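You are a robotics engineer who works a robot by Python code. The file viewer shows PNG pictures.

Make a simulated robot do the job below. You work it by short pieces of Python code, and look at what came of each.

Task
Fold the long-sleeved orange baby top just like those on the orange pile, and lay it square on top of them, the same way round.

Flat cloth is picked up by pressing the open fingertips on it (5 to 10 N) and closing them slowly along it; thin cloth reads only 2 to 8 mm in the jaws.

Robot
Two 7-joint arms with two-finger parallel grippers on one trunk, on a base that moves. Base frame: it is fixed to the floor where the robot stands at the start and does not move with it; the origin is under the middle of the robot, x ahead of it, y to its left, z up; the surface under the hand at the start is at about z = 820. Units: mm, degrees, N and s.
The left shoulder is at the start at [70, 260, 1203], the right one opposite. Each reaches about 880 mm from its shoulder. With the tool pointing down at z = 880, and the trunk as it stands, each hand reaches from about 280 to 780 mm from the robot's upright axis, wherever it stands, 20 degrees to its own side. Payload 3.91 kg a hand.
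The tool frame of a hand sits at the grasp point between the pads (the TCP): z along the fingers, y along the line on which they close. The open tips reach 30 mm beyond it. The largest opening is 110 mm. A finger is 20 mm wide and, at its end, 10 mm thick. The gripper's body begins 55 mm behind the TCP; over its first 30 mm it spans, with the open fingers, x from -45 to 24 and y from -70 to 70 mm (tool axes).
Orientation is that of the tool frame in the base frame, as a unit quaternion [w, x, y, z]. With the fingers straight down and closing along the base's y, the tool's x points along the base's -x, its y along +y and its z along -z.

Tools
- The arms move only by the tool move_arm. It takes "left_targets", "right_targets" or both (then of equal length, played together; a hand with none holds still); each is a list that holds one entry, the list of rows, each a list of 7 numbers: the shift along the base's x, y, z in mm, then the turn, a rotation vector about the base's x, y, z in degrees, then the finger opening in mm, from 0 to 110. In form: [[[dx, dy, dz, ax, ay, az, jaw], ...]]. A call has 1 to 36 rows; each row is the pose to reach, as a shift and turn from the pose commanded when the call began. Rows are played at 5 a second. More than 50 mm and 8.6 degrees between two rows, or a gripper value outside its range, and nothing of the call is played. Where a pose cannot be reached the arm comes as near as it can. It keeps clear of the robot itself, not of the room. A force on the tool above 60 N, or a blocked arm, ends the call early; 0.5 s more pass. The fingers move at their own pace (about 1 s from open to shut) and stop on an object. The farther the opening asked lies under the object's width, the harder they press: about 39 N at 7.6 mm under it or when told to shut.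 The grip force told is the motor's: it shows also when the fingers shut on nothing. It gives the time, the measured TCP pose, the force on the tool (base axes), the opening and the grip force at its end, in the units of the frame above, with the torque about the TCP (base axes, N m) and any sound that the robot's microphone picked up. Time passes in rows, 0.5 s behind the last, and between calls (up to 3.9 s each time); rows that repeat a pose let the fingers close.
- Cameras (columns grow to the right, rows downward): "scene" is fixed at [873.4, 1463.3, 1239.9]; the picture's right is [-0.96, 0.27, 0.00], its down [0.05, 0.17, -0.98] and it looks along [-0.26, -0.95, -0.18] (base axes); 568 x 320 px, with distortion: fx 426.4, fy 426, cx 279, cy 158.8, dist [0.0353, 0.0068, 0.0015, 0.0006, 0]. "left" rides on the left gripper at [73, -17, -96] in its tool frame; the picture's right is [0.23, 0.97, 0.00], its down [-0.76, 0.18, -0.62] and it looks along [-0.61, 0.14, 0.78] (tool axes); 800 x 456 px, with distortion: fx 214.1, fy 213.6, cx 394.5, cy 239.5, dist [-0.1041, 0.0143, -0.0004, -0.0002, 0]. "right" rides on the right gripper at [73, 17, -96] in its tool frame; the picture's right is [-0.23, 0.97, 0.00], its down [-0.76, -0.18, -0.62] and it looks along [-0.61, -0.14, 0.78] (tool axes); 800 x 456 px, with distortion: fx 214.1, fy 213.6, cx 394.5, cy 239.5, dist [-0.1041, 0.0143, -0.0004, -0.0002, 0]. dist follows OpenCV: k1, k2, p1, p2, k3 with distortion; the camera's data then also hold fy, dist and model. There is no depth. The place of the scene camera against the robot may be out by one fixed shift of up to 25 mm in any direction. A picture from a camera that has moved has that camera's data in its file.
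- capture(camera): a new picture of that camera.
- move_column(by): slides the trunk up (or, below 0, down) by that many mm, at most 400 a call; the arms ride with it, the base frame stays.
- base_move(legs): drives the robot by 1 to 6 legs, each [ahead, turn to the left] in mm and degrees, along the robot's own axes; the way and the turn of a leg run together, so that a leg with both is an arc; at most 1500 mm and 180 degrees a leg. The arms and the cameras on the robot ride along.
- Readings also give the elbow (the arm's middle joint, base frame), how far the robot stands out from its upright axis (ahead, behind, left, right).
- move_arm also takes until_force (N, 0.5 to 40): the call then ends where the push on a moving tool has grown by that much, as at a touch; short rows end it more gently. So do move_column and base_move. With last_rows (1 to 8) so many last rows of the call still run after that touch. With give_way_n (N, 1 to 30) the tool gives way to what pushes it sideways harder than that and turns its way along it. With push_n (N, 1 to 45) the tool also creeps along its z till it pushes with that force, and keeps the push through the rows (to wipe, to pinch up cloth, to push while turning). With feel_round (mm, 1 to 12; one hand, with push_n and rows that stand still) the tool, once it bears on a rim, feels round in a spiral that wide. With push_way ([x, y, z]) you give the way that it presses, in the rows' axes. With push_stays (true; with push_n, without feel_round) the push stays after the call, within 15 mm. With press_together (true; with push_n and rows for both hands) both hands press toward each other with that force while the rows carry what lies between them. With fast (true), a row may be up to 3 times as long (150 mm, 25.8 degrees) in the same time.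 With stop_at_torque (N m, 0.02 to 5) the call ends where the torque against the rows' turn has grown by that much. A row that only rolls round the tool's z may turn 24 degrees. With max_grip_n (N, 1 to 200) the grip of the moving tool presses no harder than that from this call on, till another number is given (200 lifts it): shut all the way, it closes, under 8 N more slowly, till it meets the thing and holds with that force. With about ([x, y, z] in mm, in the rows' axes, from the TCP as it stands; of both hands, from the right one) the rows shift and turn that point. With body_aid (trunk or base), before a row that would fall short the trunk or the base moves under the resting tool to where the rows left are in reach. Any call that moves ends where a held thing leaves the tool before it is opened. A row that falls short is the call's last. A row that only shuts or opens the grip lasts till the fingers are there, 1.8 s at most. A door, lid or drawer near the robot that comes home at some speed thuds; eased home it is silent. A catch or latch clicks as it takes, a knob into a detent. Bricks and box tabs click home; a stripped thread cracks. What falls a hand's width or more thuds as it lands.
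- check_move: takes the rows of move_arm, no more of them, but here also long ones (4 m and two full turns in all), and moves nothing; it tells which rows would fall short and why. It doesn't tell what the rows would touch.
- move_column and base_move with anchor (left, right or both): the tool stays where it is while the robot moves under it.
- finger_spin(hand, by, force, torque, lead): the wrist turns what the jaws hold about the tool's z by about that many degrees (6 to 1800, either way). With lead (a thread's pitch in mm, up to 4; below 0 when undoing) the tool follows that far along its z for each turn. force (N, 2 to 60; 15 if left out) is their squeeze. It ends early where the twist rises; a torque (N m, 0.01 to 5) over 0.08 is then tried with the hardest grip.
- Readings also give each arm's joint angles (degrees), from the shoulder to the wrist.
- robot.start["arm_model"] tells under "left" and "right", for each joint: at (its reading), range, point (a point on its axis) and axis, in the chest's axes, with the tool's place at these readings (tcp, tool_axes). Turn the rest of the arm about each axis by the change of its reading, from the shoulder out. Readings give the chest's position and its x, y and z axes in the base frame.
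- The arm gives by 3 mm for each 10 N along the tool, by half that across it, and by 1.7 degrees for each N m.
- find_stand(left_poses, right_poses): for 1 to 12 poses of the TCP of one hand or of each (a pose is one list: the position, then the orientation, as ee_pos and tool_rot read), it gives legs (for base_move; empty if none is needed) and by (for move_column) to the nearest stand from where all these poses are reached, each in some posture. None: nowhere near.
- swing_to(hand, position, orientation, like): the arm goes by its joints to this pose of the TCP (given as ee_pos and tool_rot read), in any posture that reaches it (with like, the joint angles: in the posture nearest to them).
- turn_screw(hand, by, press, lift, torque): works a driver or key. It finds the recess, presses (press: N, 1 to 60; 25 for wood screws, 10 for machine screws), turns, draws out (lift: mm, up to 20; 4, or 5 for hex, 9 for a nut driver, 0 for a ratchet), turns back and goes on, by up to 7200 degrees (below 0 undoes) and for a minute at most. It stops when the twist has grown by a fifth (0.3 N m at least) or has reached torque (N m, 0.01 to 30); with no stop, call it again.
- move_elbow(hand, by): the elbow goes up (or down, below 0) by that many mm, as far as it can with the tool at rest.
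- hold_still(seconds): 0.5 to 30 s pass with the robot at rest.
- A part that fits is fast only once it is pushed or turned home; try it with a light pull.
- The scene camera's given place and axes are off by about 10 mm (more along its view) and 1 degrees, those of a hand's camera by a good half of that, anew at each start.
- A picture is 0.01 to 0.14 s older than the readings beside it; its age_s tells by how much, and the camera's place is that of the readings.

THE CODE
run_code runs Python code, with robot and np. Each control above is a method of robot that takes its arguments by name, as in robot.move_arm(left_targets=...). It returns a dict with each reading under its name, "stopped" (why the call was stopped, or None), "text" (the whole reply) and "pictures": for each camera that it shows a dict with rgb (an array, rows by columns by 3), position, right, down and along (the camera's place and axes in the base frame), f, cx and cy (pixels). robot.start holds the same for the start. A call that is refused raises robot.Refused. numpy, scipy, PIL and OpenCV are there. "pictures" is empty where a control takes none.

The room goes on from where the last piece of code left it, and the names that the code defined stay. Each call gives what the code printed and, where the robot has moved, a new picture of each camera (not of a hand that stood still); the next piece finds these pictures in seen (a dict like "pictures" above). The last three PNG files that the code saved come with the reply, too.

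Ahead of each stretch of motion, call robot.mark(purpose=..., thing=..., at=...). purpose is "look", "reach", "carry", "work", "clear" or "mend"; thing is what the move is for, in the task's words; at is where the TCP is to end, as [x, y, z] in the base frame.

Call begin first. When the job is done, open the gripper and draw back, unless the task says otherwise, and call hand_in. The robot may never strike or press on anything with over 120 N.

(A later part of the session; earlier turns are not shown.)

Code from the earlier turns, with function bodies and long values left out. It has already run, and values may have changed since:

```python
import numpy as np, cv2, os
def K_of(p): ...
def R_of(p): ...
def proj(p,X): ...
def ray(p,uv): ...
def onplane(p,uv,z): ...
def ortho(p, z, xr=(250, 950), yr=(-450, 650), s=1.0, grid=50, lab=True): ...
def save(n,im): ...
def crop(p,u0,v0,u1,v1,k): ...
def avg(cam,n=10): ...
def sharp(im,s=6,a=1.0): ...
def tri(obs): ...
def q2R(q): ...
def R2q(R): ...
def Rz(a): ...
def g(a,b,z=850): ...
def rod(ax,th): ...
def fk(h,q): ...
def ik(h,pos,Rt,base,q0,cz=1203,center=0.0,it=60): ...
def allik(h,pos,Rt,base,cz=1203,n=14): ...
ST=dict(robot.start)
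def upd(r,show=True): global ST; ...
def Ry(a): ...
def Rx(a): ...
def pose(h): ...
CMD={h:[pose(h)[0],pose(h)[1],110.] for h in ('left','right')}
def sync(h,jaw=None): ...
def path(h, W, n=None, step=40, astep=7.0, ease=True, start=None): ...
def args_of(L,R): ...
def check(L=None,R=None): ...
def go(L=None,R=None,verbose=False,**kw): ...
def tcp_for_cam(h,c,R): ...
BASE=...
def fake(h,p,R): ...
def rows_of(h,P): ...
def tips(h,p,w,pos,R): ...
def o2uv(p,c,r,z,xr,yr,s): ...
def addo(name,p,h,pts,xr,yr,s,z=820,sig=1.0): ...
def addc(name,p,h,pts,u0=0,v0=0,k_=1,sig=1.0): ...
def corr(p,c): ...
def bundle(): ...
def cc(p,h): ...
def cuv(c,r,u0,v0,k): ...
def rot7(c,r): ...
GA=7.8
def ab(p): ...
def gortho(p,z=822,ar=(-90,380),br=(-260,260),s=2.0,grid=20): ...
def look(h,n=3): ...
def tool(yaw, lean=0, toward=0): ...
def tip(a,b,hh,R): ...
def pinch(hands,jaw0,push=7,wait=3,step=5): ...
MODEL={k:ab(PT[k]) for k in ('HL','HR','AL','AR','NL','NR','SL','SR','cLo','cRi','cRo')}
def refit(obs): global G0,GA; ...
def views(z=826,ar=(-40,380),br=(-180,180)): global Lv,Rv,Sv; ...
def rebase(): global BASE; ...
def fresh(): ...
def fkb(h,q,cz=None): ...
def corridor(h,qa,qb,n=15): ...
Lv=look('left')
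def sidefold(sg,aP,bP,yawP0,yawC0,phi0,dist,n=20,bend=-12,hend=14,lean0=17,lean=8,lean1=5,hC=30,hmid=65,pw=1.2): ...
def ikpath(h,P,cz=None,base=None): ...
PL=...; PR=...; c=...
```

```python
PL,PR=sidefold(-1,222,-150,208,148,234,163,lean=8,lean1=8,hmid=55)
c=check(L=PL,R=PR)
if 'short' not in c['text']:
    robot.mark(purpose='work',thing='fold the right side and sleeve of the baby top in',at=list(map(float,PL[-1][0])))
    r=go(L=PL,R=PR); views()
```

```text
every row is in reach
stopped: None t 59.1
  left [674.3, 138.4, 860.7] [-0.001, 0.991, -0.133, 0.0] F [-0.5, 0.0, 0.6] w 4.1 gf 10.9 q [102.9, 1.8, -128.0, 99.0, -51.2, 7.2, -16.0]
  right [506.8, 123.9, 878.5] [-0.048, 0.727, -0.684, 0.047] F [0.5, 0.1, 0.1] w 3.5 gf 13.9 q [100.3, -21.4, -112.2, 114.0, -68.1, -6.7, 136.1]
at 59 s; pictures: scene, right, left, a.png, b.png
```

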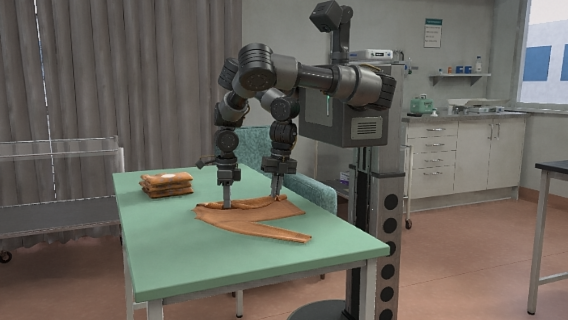

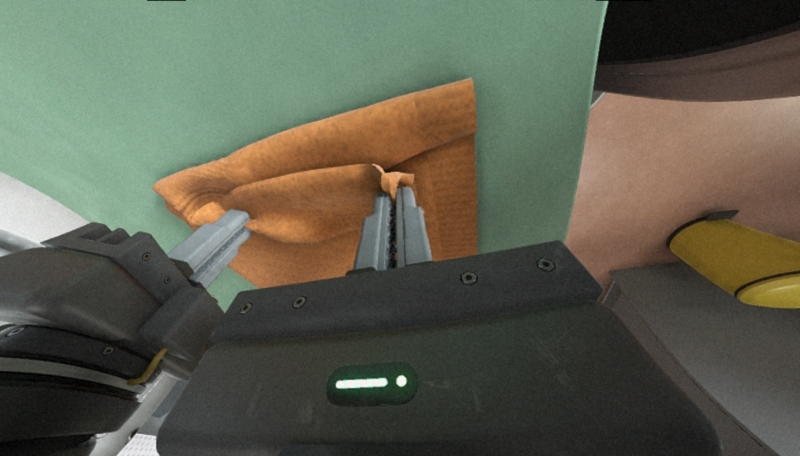

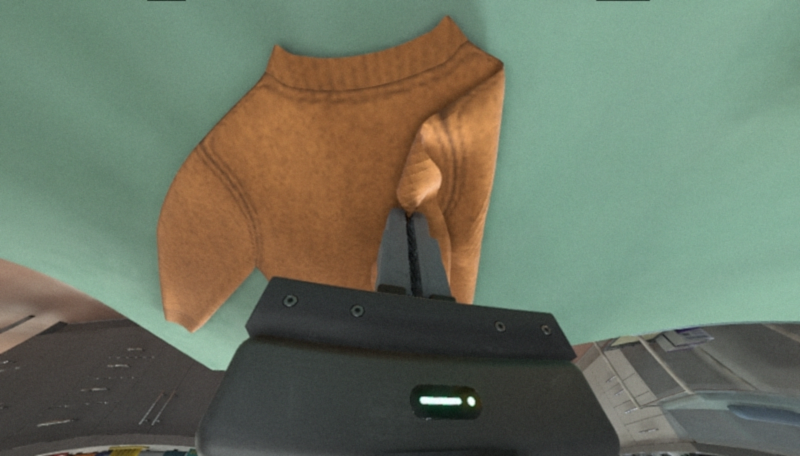

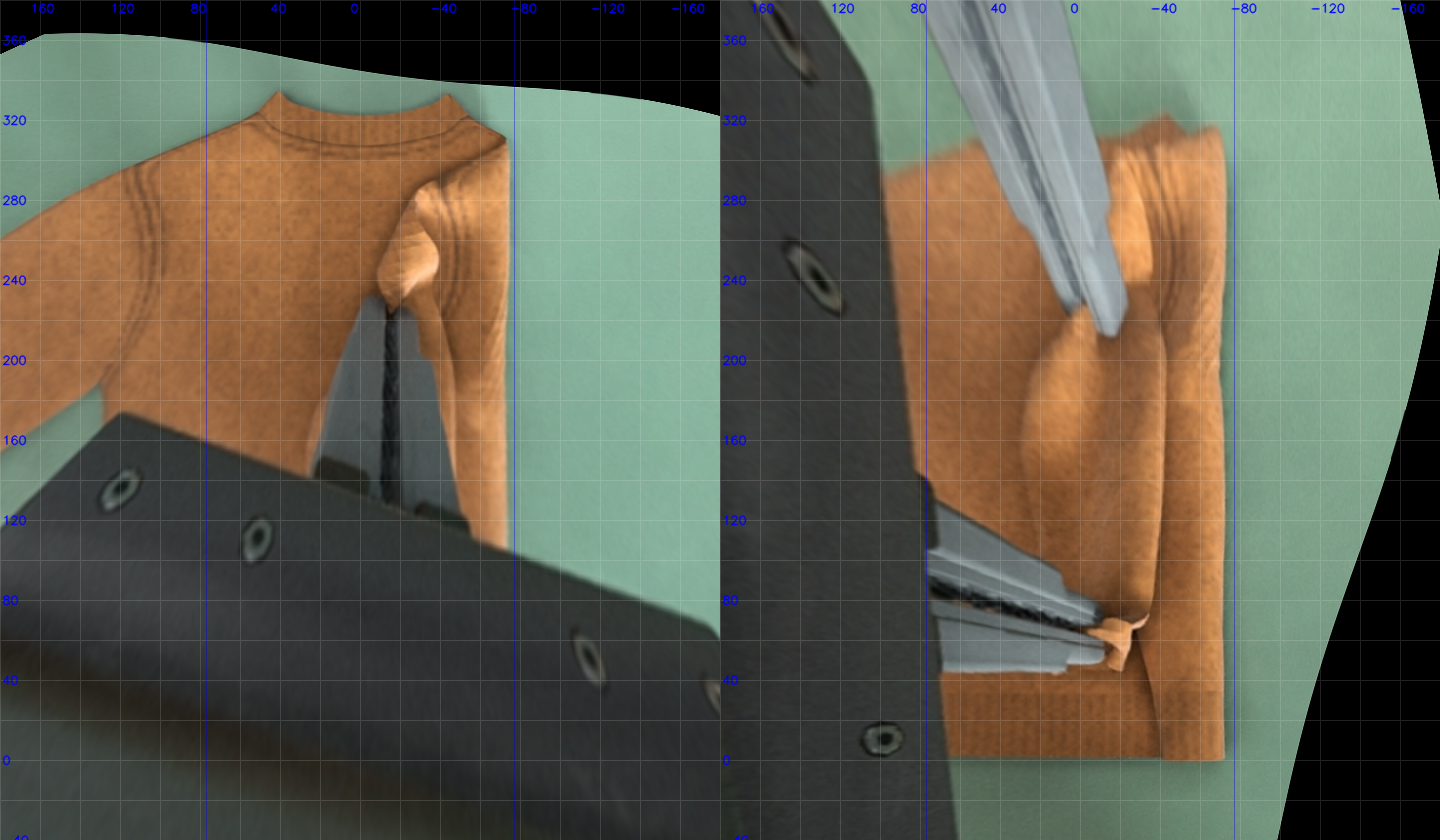

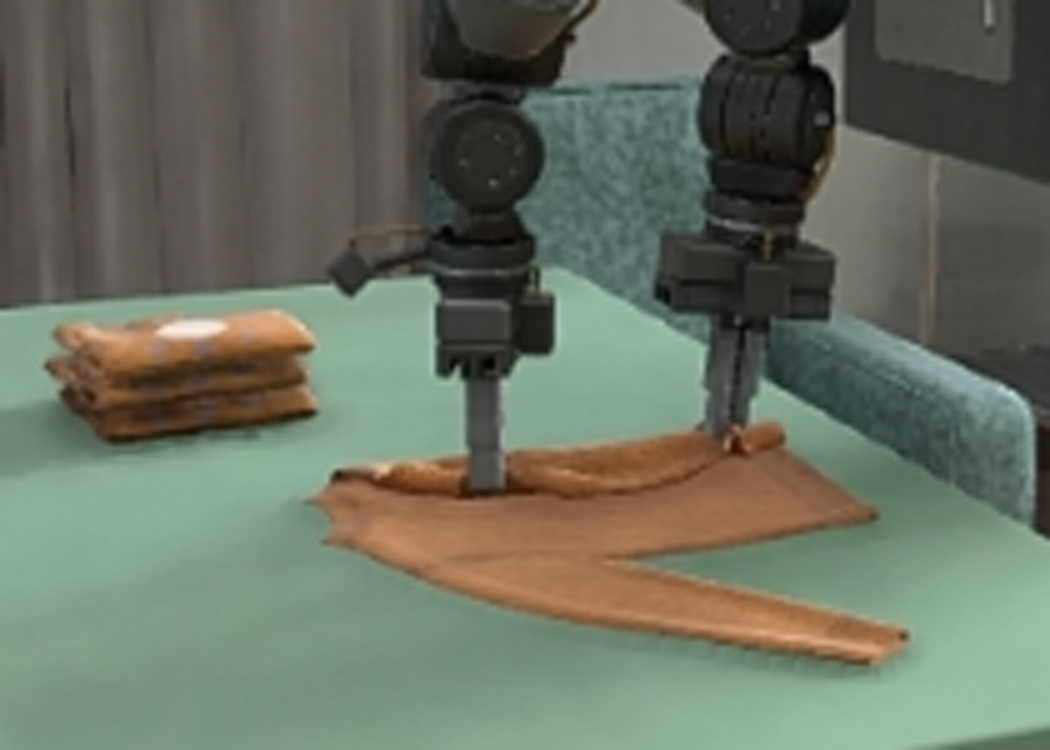

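```python
RLh=CMD['left'][1]; RRh=tool(94,4,5)
PR=path('right',[(tip(55,-10,11,RRh),RRh,0)],n=4)
PL=path('left',[(tip(222,-14,14,RLh),RLh,0)],n=4)
PR+=[(tip(a,-10,11,RRh),RRh,j) for a,j in ((55,14),(52,22),(48,30),(45,34),(45,34))]
PL+=[(tip(222,-14,14,RLh),RLh,j) for j in (14,20,24,24,24)]
PR2=path('right',[(tip(45,-10,50,RRh),RRh,34),(tip(70,-25,130,tool(110)),tool(110),34)],n=7,start=PR[-1])
PL2=path('left',[(tip(222,-14,55,RLh),RLh,26),(tip(250,15,130,tool(175)),tool(175),34)],n=7,start=PL[-1])
c=check(L=PL+PL2,R=PR+PR2)
if 'short' not in c['text']:
    robot.mark(purpose='work',thing='lay the right sleeve down the back',at=list(map(float,PR[-1][0])))
    r=go(L=PL,R=PR)
    robot.mark(purpose='clear',thing='right sleeve of the baby top',at=list(map(float,PR2[-1][0])))
    r=go(L=PL2,R=PR2); views()
```

```text
every row is in reach
stopped: None t 61.2
  left [674.1, 136.2, 860.5] [-0.001, 0.991, -0.132, 0.0] F [-0.3, 0.0, 0.3] w 24.1 gf 0.1 q [102.8, 1.5, -127.9, 98.9, -51.3, 7.2, -15.8]
  right [495.1, 124.9, 859.8] [-0.023, 0.729, -0.683, 0.025] F [0.3, 0.3, 0.0] w 34.5 gf 0.0 q [96.9, -21.1, -113.3, 112.1, -66.6, -6.0, 133.7]
stopped: None t 63.3
  left [699.5, 167.1, 977.1] [-0.001, 0.999, -0.047, -0.001] F [-0.1, -0.3, -0.1] w 33.1 gf 0.0 q [115.4, 7.6, -123.0, 100.2, -57.1, 19.9, -10.5]
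  right [523.5, 112.3, 978.6] [0.002, 0.817, -0.576, 0.001] F [0.2, 0.2, 0.2] w 34.5 gf 0.0 q [110.6, -11.4, -100.9, 115.9, -67.8, 11.8, 114.2]
at 63 s; pictures: scene, right, left, a.png, b.png
```

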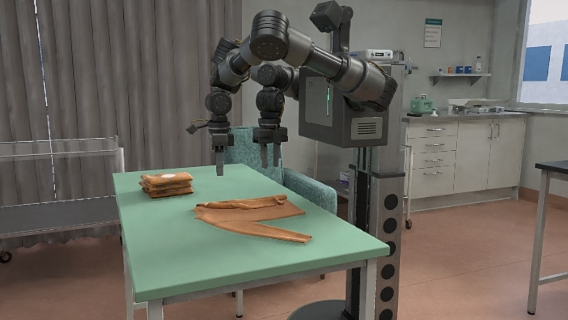

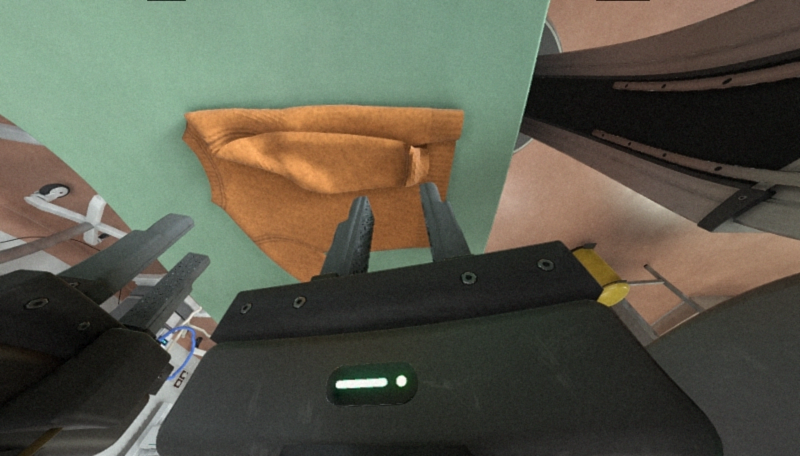

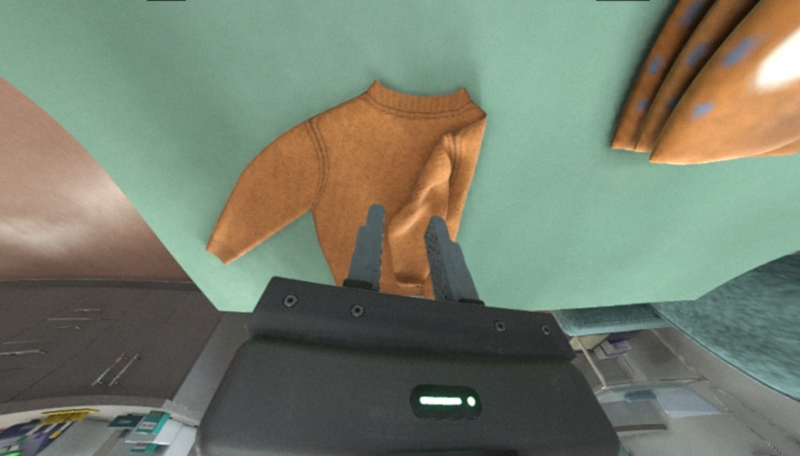

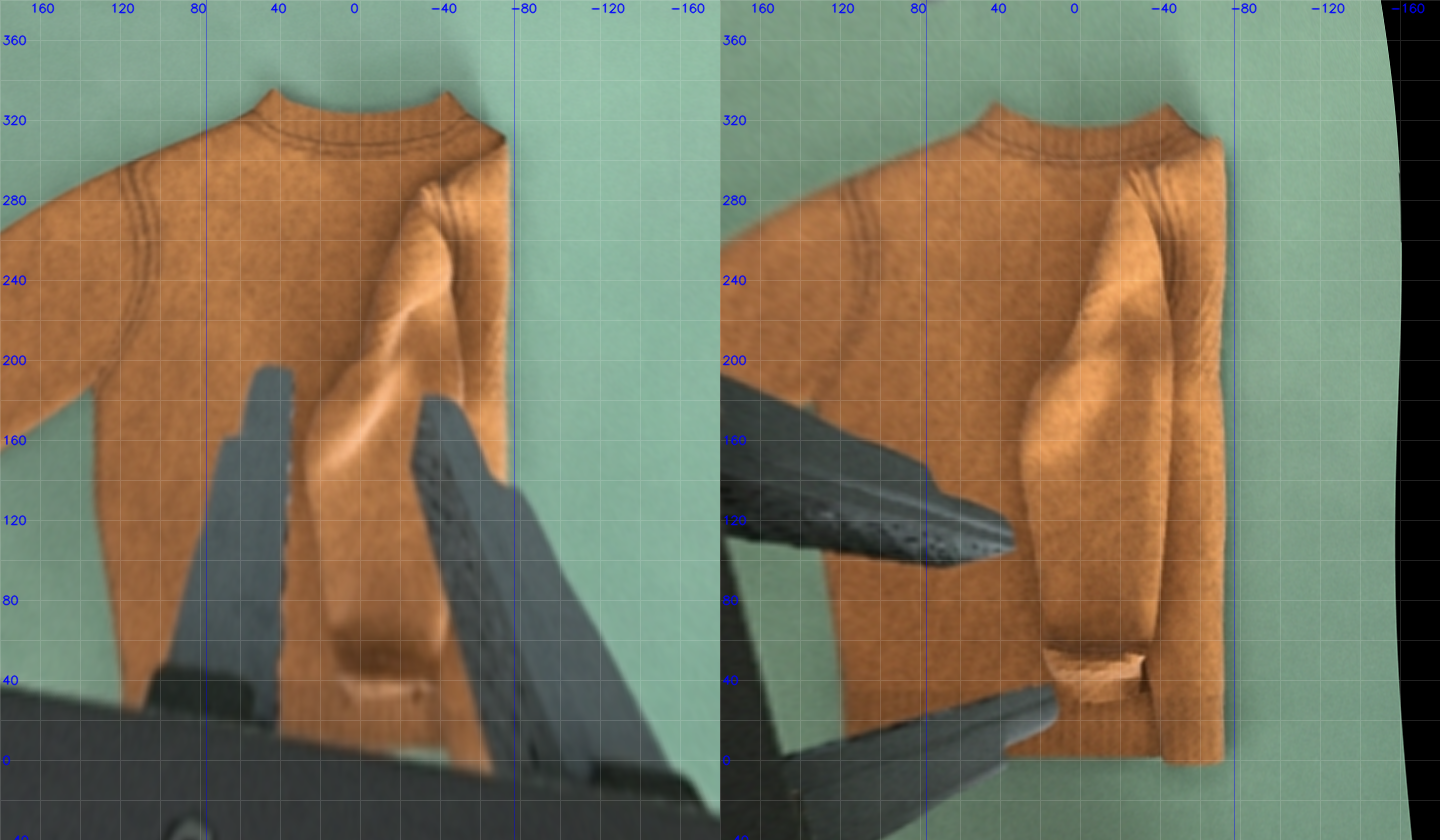

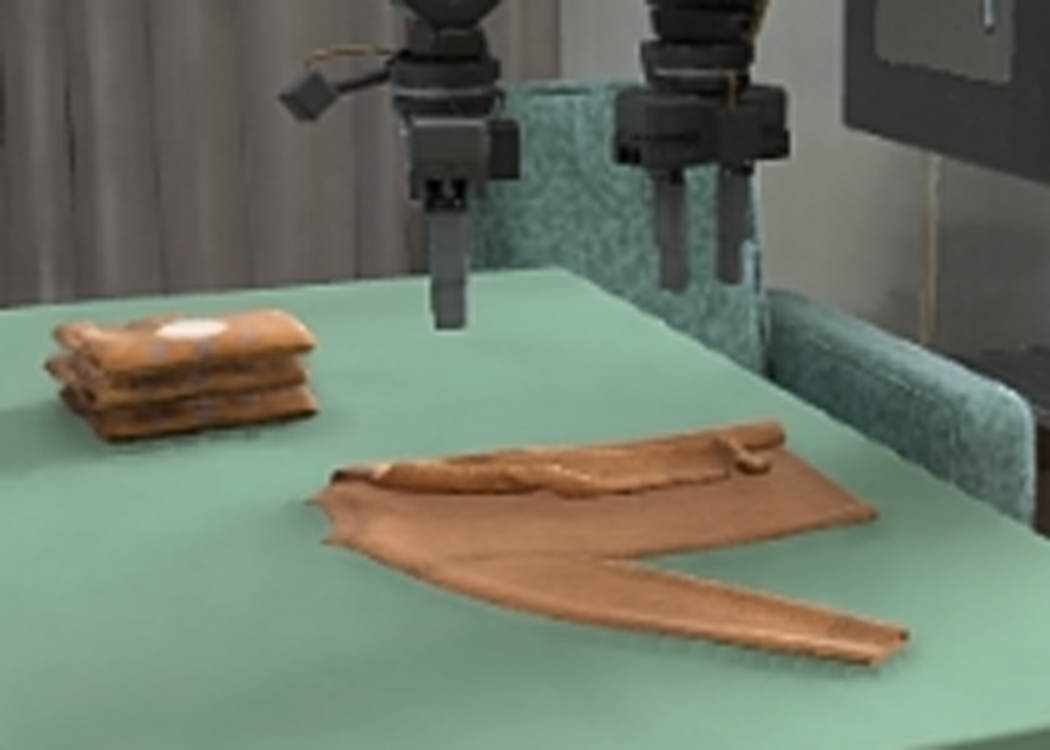

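```python
print(ab(onplane(Lv,[(207,248),(226,264),(313,209)],822)).round(0))
robot.mark(purpose='reach',thing='left cuff of the baby top',at=list(map(float,g(104,307,852))))
r=upd(robot.base_move(legs=[[0,16.5]])); sync('left'); sync('right'); rebase()
print(ab(pose('left')[0]),ab(pose('right')[0]))
RL=tool(223); RR=tool(162)
PL=path('left',[(tip(160,290,95,tool(210)),tool(210),34),(tip(105,305,22,RL),RL,34)],n=13)
PR=path('right',[(tip(110,85,120,tool(135)),tool(135),34),(tip(228,150,60,RR),RR,34)],n=13)
c=check(L=PL,R=PR)
def mind(PL,PR): return [round(float(np.linalg.norm((a[0]-b[0])[:2]))) for a,b in zip(PL,PR)]
print(mind(PL,PR))
```

```text
[[103. 336.]
 [ 66. 317.]
 [184. 132.]]
stopped: None t 64.8
  left [638.2, 304.0, 976.7] [-0.002, 0.995, 0.102, -0.002] F [0.0, -0.1, 0.2] w 33.1 gf 0.0 q [115.3, 7.5, -122.9, 100.1, -57.3, 19.9, -10.1]
  right [485.3, 200.2, 978.4] [0.002, 0.891, -0.453, 0.001] F [0.0, -0.3, 0.2] w 34.5 gf 0.1 q [110.6, -11.3, -100.9, 116.1, -67.8, 11.8, 114.3]
base (198.5, 23.8, 22.70580855285239) 1201.7
[199.99335437 156.96285578] [38.98400826 66.24989934]
every row is in reach
[183, 180, 178, 179, 181, 183, 183, 181, 181, 184, 191, 196, 198]
at 65 s; pictures: scene, right, left
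```

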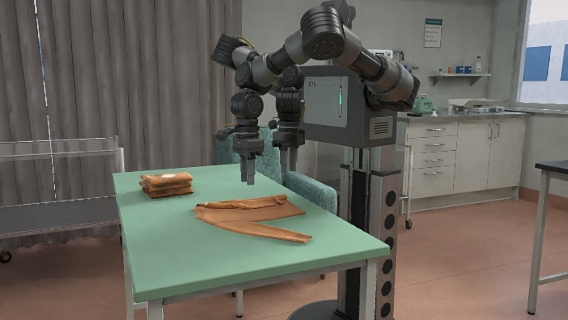

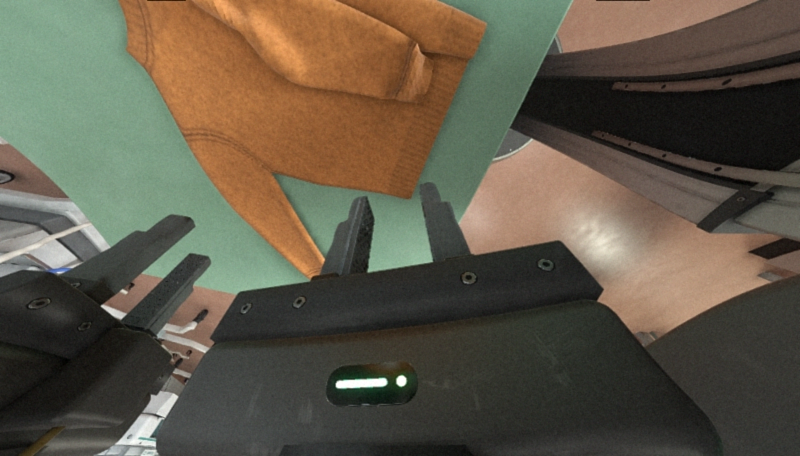

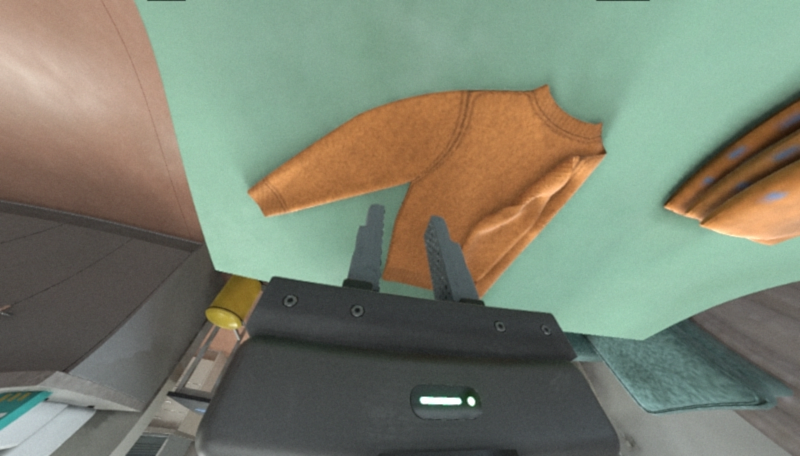

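```python
Lv=look('left')
cu=ab(onplane(Lv,[(247.5,191),(265,215.5)],823)); print(cu.round(0))
cen=cu.mean(0); dirn=np.array([np.cos(np.radians(128)),np.sin(np.radians(128))]); pcf=cen-26*dirn; print(pcf)
PL=path('left',[(tip(160,290,95,tool(210)),tool(210),34),(tip(*pcf,20,RL),RL,34)],n=13)
r=go(L=PL,R=PR); views(823,ar=(0,340),br=(40,380))
```

```text
[[102. 339.]
 [ 69. 316.]]
[101.74913426 307.00089531]
stopped: None t 67.7
  left [527.9, 445.4, 868.7] [0.001, 0.931, 0.366, 0.0] F [0.0, -0.3, 0.1] w 33.1 gf 0.1 q [101.9, 34.2, -124.8, 113.9, -60.3, -1.8, 6.3]
  right [666.7, 299.9, 909.1] [-0.001, 0.988, -0.154, -0.002] F [-0.4, 0.2, -0.1] w 34.5 gf 0.2 q [102.4, -17.3, -122.6, 66.4, -60.1, 24.9, 37.3]
at 68 s; pictures: scene, right, left, a.png, b.png
```

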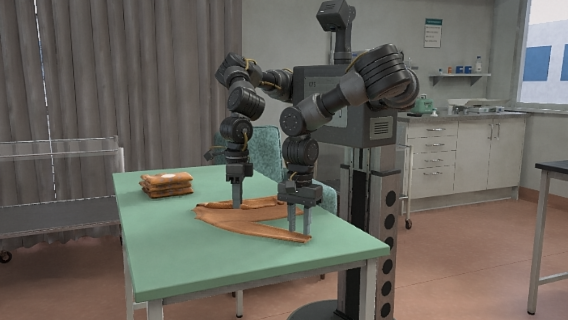

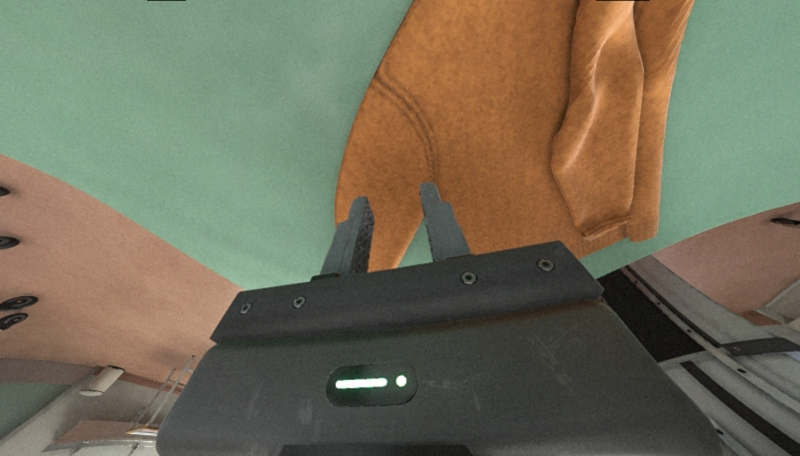

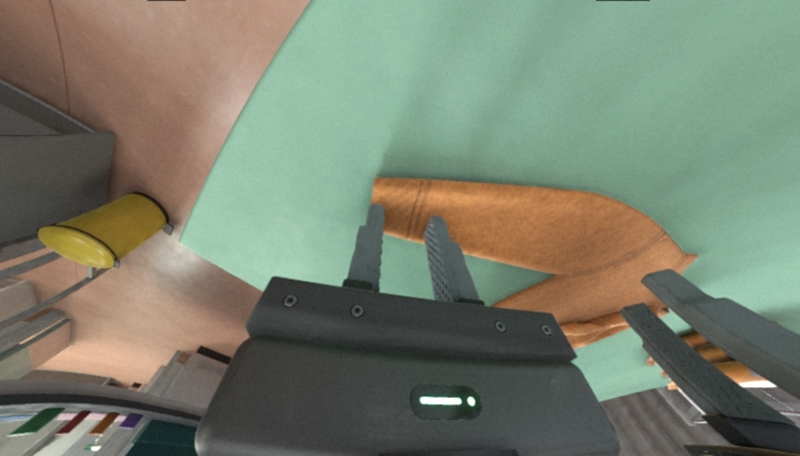

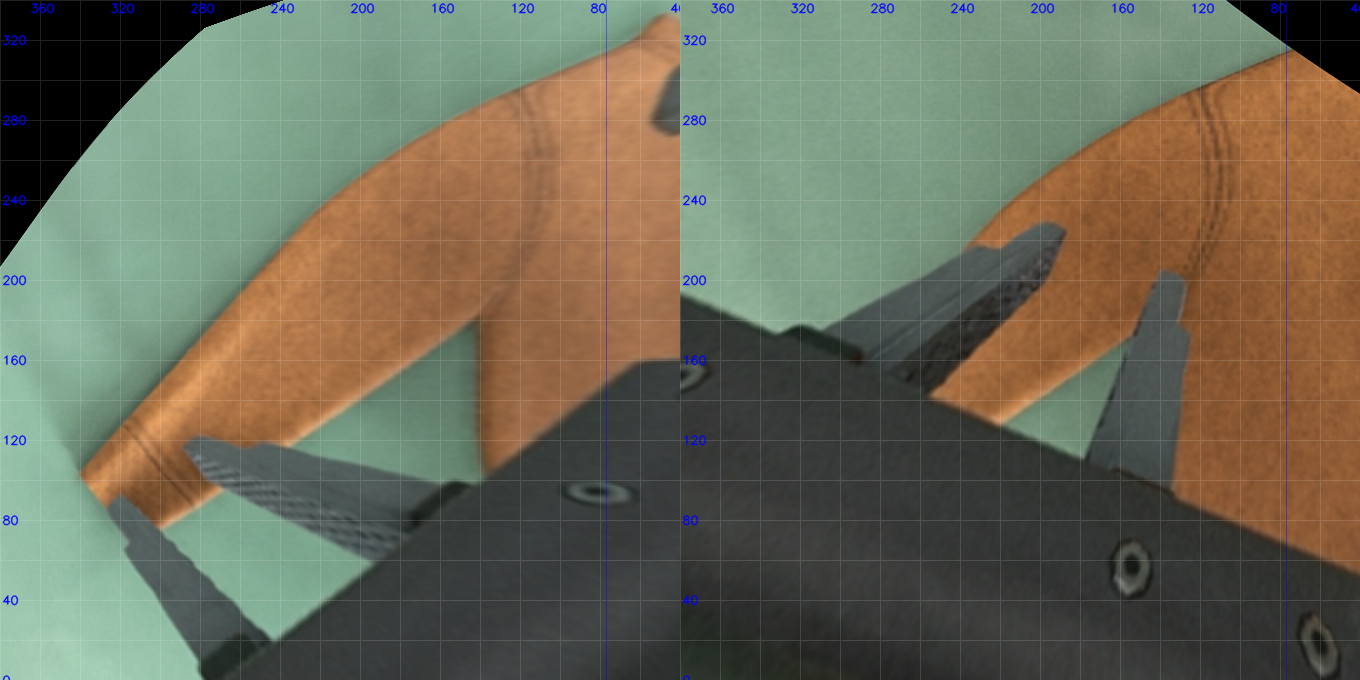

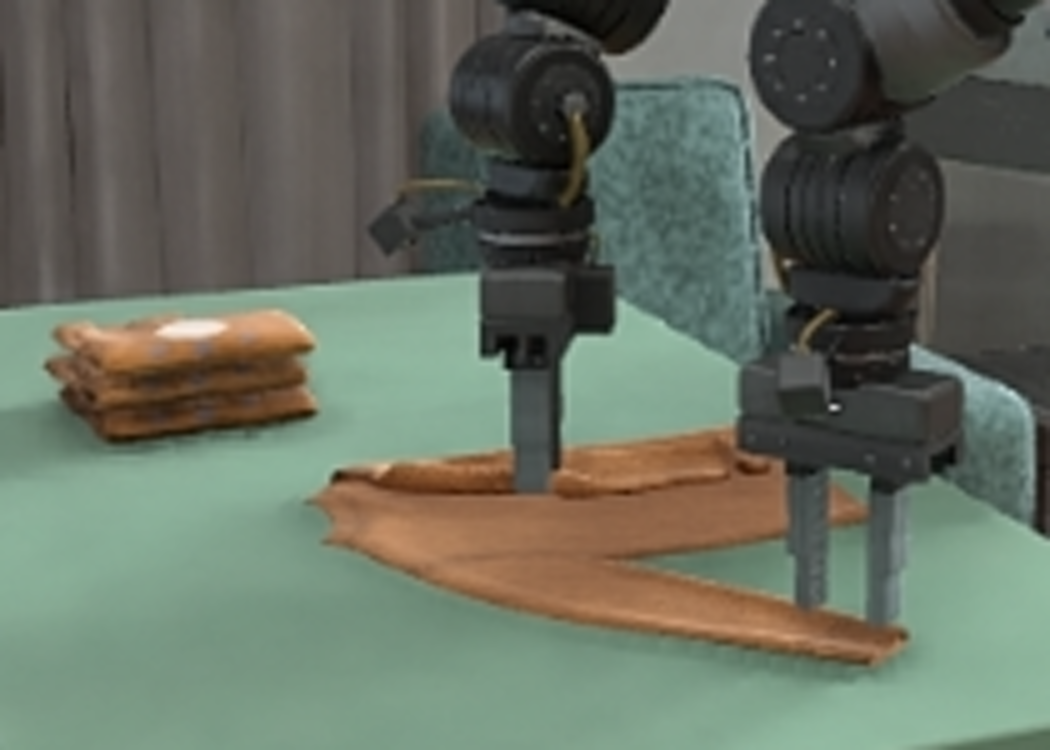

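```python
def pinch2(spec,jaw0,push=7,wait=3,step=3.5,end=4):
    # spec: hand -> unit vector (base xy) along which the hand follows the closing (zero: symmetric)
    js=[jaw0]*wait+list(np.arange(jaw0-step,11.9,-step))+[6,0,0,0,0]
    P={}
    for h,d in spec.items():
        d=np.r_[d,0] if len(d)==2 else np.array(d)
        P[h]=[(CMD[h][0]+d*(jaw0-max(j,end))/2,CMD[h][1],float(j)) for j in js]
    return go(L=P.get('left'),R=P.get('right'),push_n=push)
def gd(da,db): return (g(da,db)-g(0,0))[:2]
pcf=cen-23*dirn
robot.mark(purpose='reach',thing='left cuff of the baby top',at=list(map(float,tip(*pcf,3,RL))))
r=go(L=[(tip(*pcf,hh,RL),RL,34) for hh in (13,8,3,-1,-5)],until_force=3)
if r['stopped']:
    r=pinch2({'left':gd(*(-dirn))},33)
    print(ab(pose('left')[0])); views(823,ar=(0,340),br=(40,380))
```

```text
stopped: stopped in row 5 (left hand): the force on the tool changed by as much as was asked; the commanded pose now lies on the row's line, as far along as the tool got t 69.3
  left [525.2, 448.3, 853.0] [0.001, 0.931, 0.365, 0.0] F [0.3, -0.1, 1.4] w 33.1 gf 0.1 q [99.8, 34.4, -125.2, 112.8, -59.5, -3.3, 5.0]
  right [666.2, 299.8, 909.3] [-0.002, 0.988, -0.155, -0.001] F [-0.2, 0.0, -0.1] w 34.5 gf 0.1 q [102.4, -17.2, -122.5, 66.6, -60.1, 24.7, 37.6]
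  sync left err 9.0
stopped: None t 72.2
  left [534.9, 437.6, 852.4] [-0.001, 0.93, 0.367, 0.001] F [-1.0, 1.3, 7.6] w 3.5 gf 38.5 q [99.2, 32.2, -124.3, 111.5, -59.9, -3.1, 6.5]
  right [665.9, 299.7, 909.6] [-0.002, 0.988, -0.155, 0.0] F [-0.4, -0.1, -0.1] w 34.5 gf 0.0 q [102.4, -17.2, -122.5, 66.6, -60.1, 24.7, 37.6]
  sync left err 0.6
[108.172201   298.69755793]
at 72 s; pictures: scene, left, a.png, b.png
```

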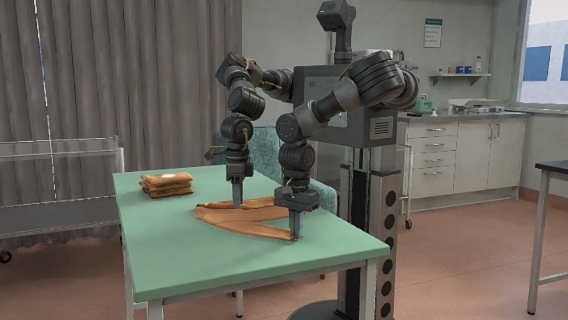

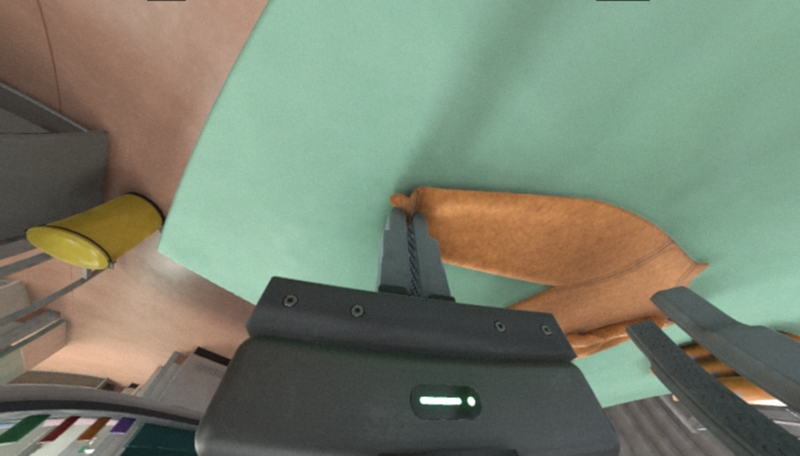

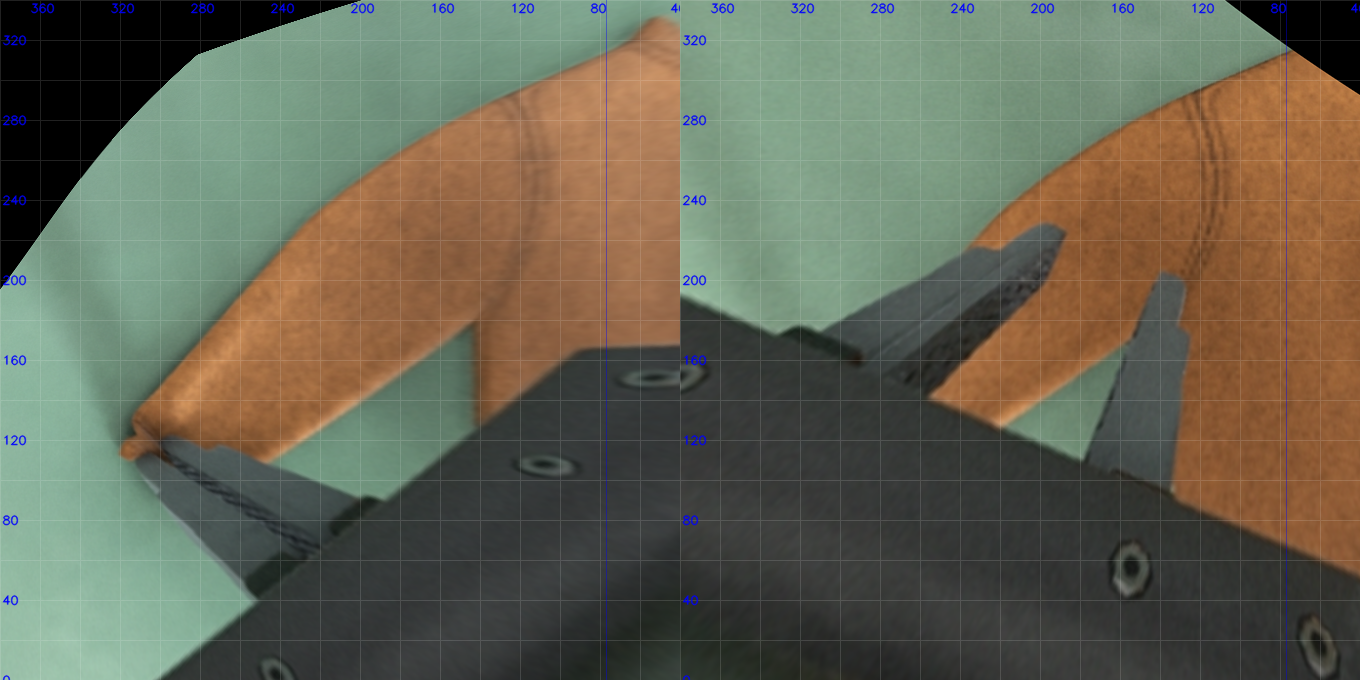

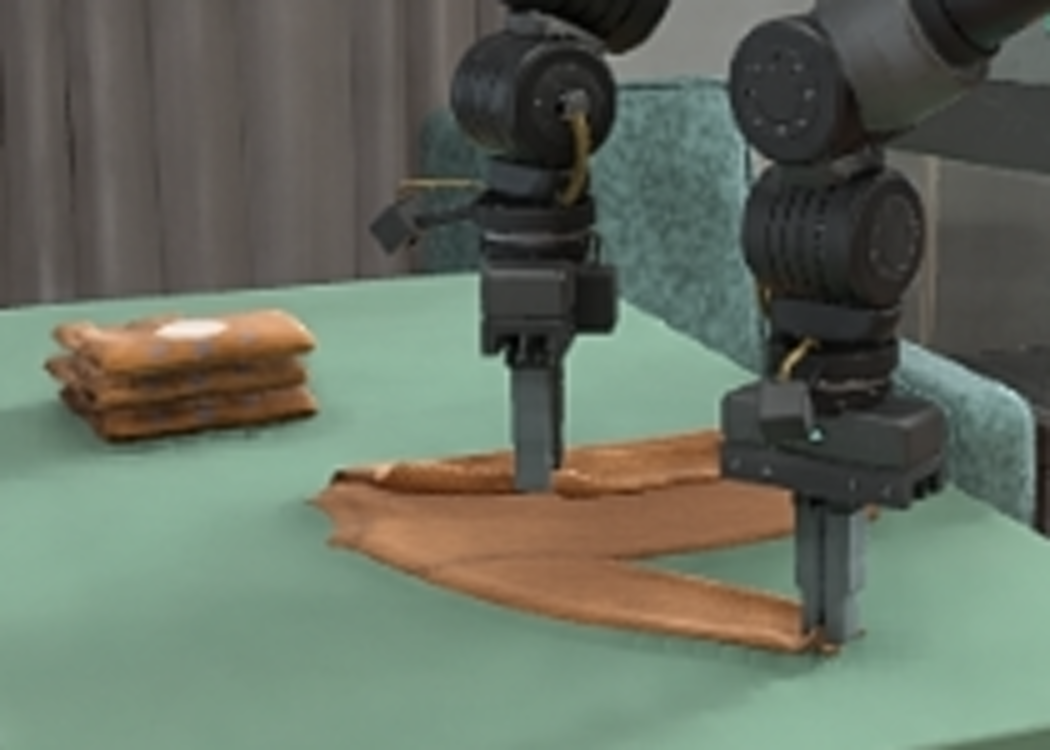

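```python
RLc=tool(223,10,-47); RR=tool(162)
PL=path('left',[(tip(107,271,30,RLc),RLc,0)],n=6)
PR=path('right',[(tip(225,162,16,RR),RR,33)],n=6)
c=check(L=PL,R=PR)
if 'short' not in c['text']:
    robot.mark(purpose='reach',thing='root of the left sleeve of the baby top',at=list(map(float,tip(225,162,3,RR))))
    r=go(L=PL,R=PR)
    r=go(R=[(tip(225,162,hh,RR),RR,33) for hh in (11,7,3,-1,-5)],until_force=3)
    if r['stopped']:
        r=pinch2({'right':gd(-0.384,-0.923)},33)
        print(ab(pose('right')[0])); views(823,ar=(-20,340),br=(-100,300))
```

```text
every row is in reach
stopped: None t 73.9
  left [533.2, 413.5, 876.1] [0.08, 0.927, 0.366, 0.032] F [0.1, 0.0, -0.2] w 3.2 gf 38.6 q [100.0, 38.3, -120.8, 118.6, -54.8, -5.7, 6.7]
  right [662.7, 311.2, 865.4] [-0.002, 0.988, -0.155, -0.001] F [-0.1, 0.2, -0.1] w 34.5 gf 0.1 q [95.4, -20.0, -122.9, 59.0, -61.5, 21.6, 33.6]
stopped: stopped in row 5 (right hand): the force on the tool changed by as much as was asked; the commanded pose now lies on the row's line, as far along as the tool got t 75.5
  left [532.8, 413.6, 875.9] [0.079, 0.927, 0.366, 0.031] F [0.3, -0.2, -0.1] w 3.2 gf 38.8 q [100.1, 38.3, -120.8, 118.6, -54.8, -5.5, 6.7]
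  right [662.3, 312.0, 852.5] [-0.001, 0.988, -0.156, -0.001] F [0.3, 0.2, 1.6] w 31.6 gf 0.3 q [92.8, -20.1, -121.2, 56.3, -63.5, 19.5, 30.9]
  sync right err 8.6
stopped: None t 78.5
  left [532.5, 413.6, 876.1] [0.08, 0.927, 0.366, 0.032] F [0.0, -0.2, 0.0] w 3.2 gf 38.7 q [100.1, 38.3, -120.8, 118.6, -54.8, -5.6, 6.7]
  right [657.7, 298.6, 852.0] [-0.004, 0.988, -0.155, 0.001] F [-0.2, 1.5, 7.2] w 3.2 gf 38.5 q [93.1, -17.1, -119.3, 62.7, -63.5, 15.9, 33.3]
  sync right err 0.7
[218.97620974 149.95848557]
at 78 s; pictures: scene, right, left, a.png, b.png
```

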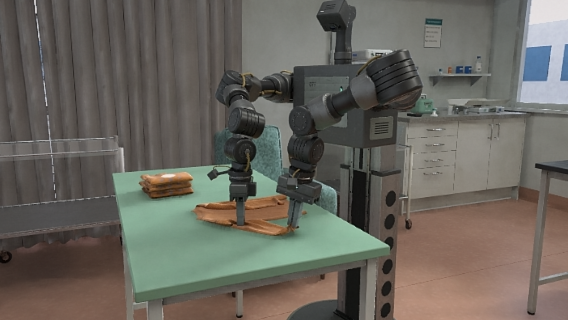

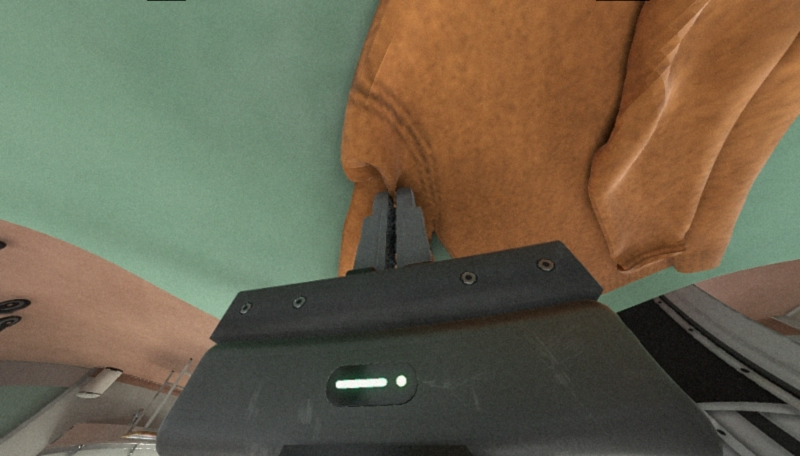

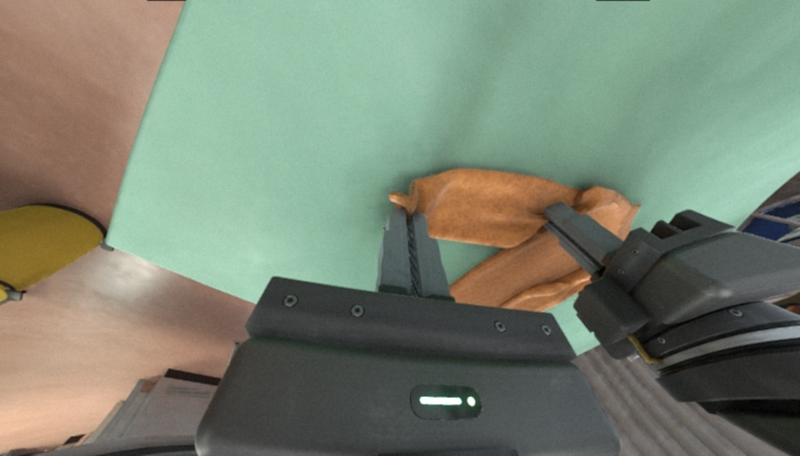

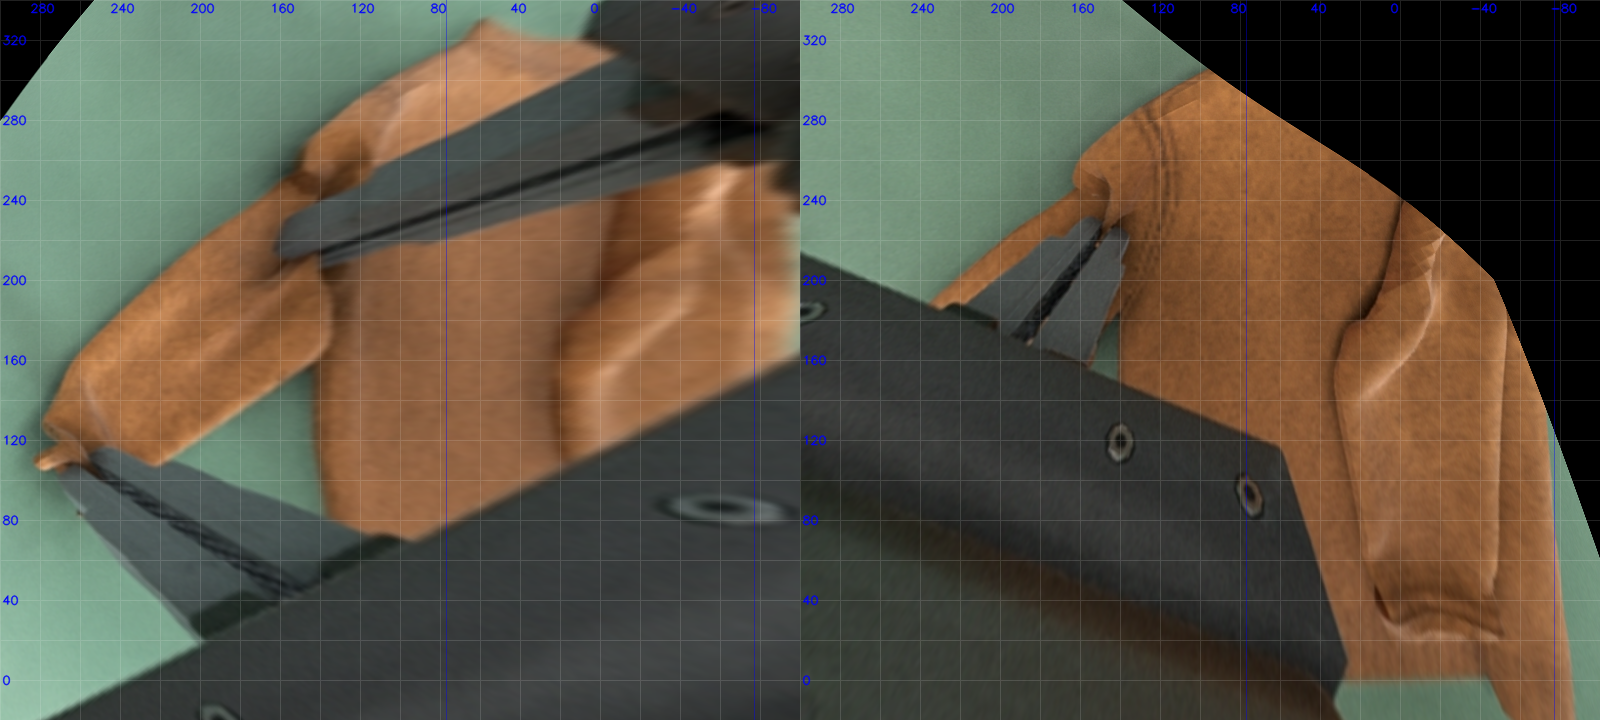

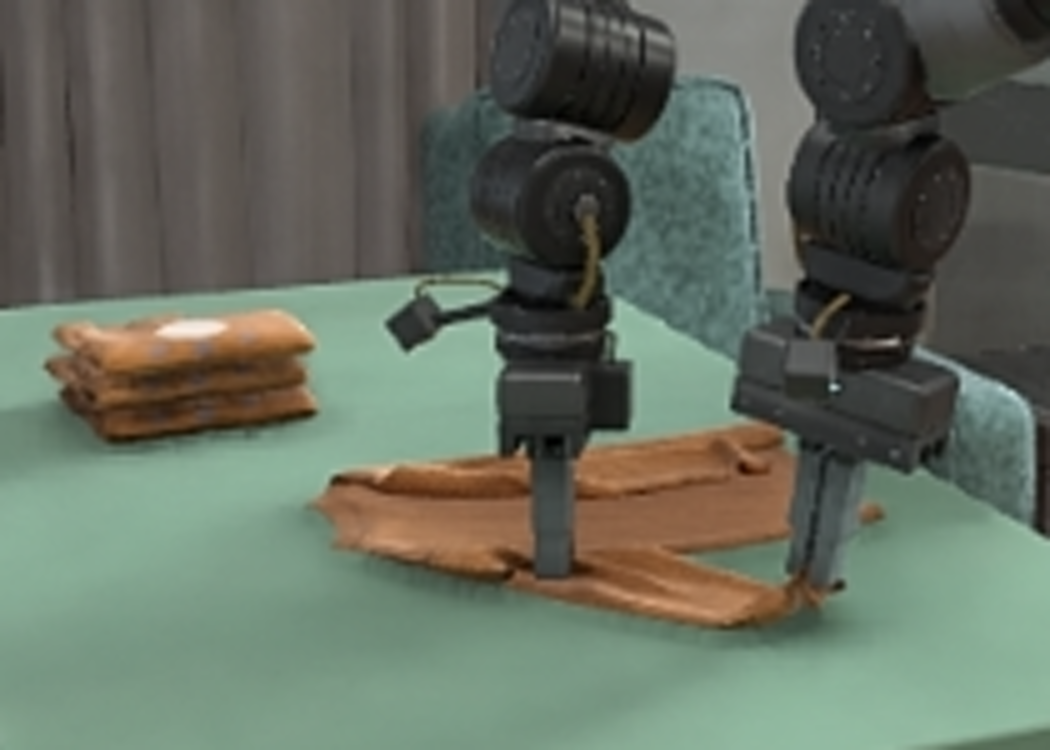

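```python
G0=g(-2,4)[:2]
def tipof(h): p,R=pose(h); return p+R.apply([0,0,30])
aP,bP=ab(tipof('right')); aC,bC=ab(tipof('left')); print(aP,bP,aC,bC,np.hypot(aP-aC,bP-bC),np.degrees(np.arctan2(bC-bP,aC-aP)))
def sidefold2(aP,bP,bend,yawP0,dyaw,yawC0,phi0,phi1,dist,n=20,hend=16,lean0=10,lean=8,h0=30,hC=38,hmid=50,pw=1.2):
    P=[];C=[]; r=(bP-bend)/2; m=(bP+bend)/2
    for i in range(1,n+1):
        u=i/n; u=u*u*(3-2*u)*0.6+0.4*u; th=np.pi*u
        b=m+r*np.cos(th); hh=3+(hend-3)*u+0.95*abs(r)*np.sin(th)
        R=tool(yawP0+dyaw*u); P.append((tip(aP,b,hh,R),R,0))
        phi=phi0+(phi1-phi0)*u**pw
        Rc=tool(yawC0+(phi-phi0)*0.93,np.interp(u,[0,.2,1],[lean0,lean,lean]),phi+GA+180)
        C.append((tip(aP+dist*np.cos(np.radians(phi)),b+dist*np.sin(np.radians(phi)),h0+(hC-h0)*u+hmid*np.sin(th)**0.8,Rc),Rc,0))
    return P,C
PR,PL=sidefold2(aP,bP,27,162,43,223,np.degrees(np.arctan2(bC-bP,aC-aP)),184,165)
c=check(L=PL,R=PR)
if 'short' not in c['text']:
    robot.mark(purpose='work',thing='fold the left side and sleeve of the baby top in',at=list(map(float,PR[-1][0])))
    r=go(L=PL,R=PR); views()
```

```text
221.09129643654285 146.17744362483649 108.99307119491446 266.95520847351344 164.78252511769918 132.86551242712324
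every row is in reach
stopped: None t 82.8
  left [501.3, 154.0, 884.6] [0.04, 0.702, 0.709, 0.054] F [0.0, -0.1, -0.1] w 3.2 gf 38.8 q [101.0, -10.4, -113.9, 126.2, -66.5, -12.5, 111.4]
  right [668.2, 178.7, 862.5] [0.001, 0.976, 0.217, -0.002] F [0.0, -0.3, 0.1] w 3.2 gf 39.7 q [100.3, 0.0, -123.3, 94.0, -56.4, 8.3, 1.0]
at 83 s; pictures: scene, right, left, a.png, b.png
```

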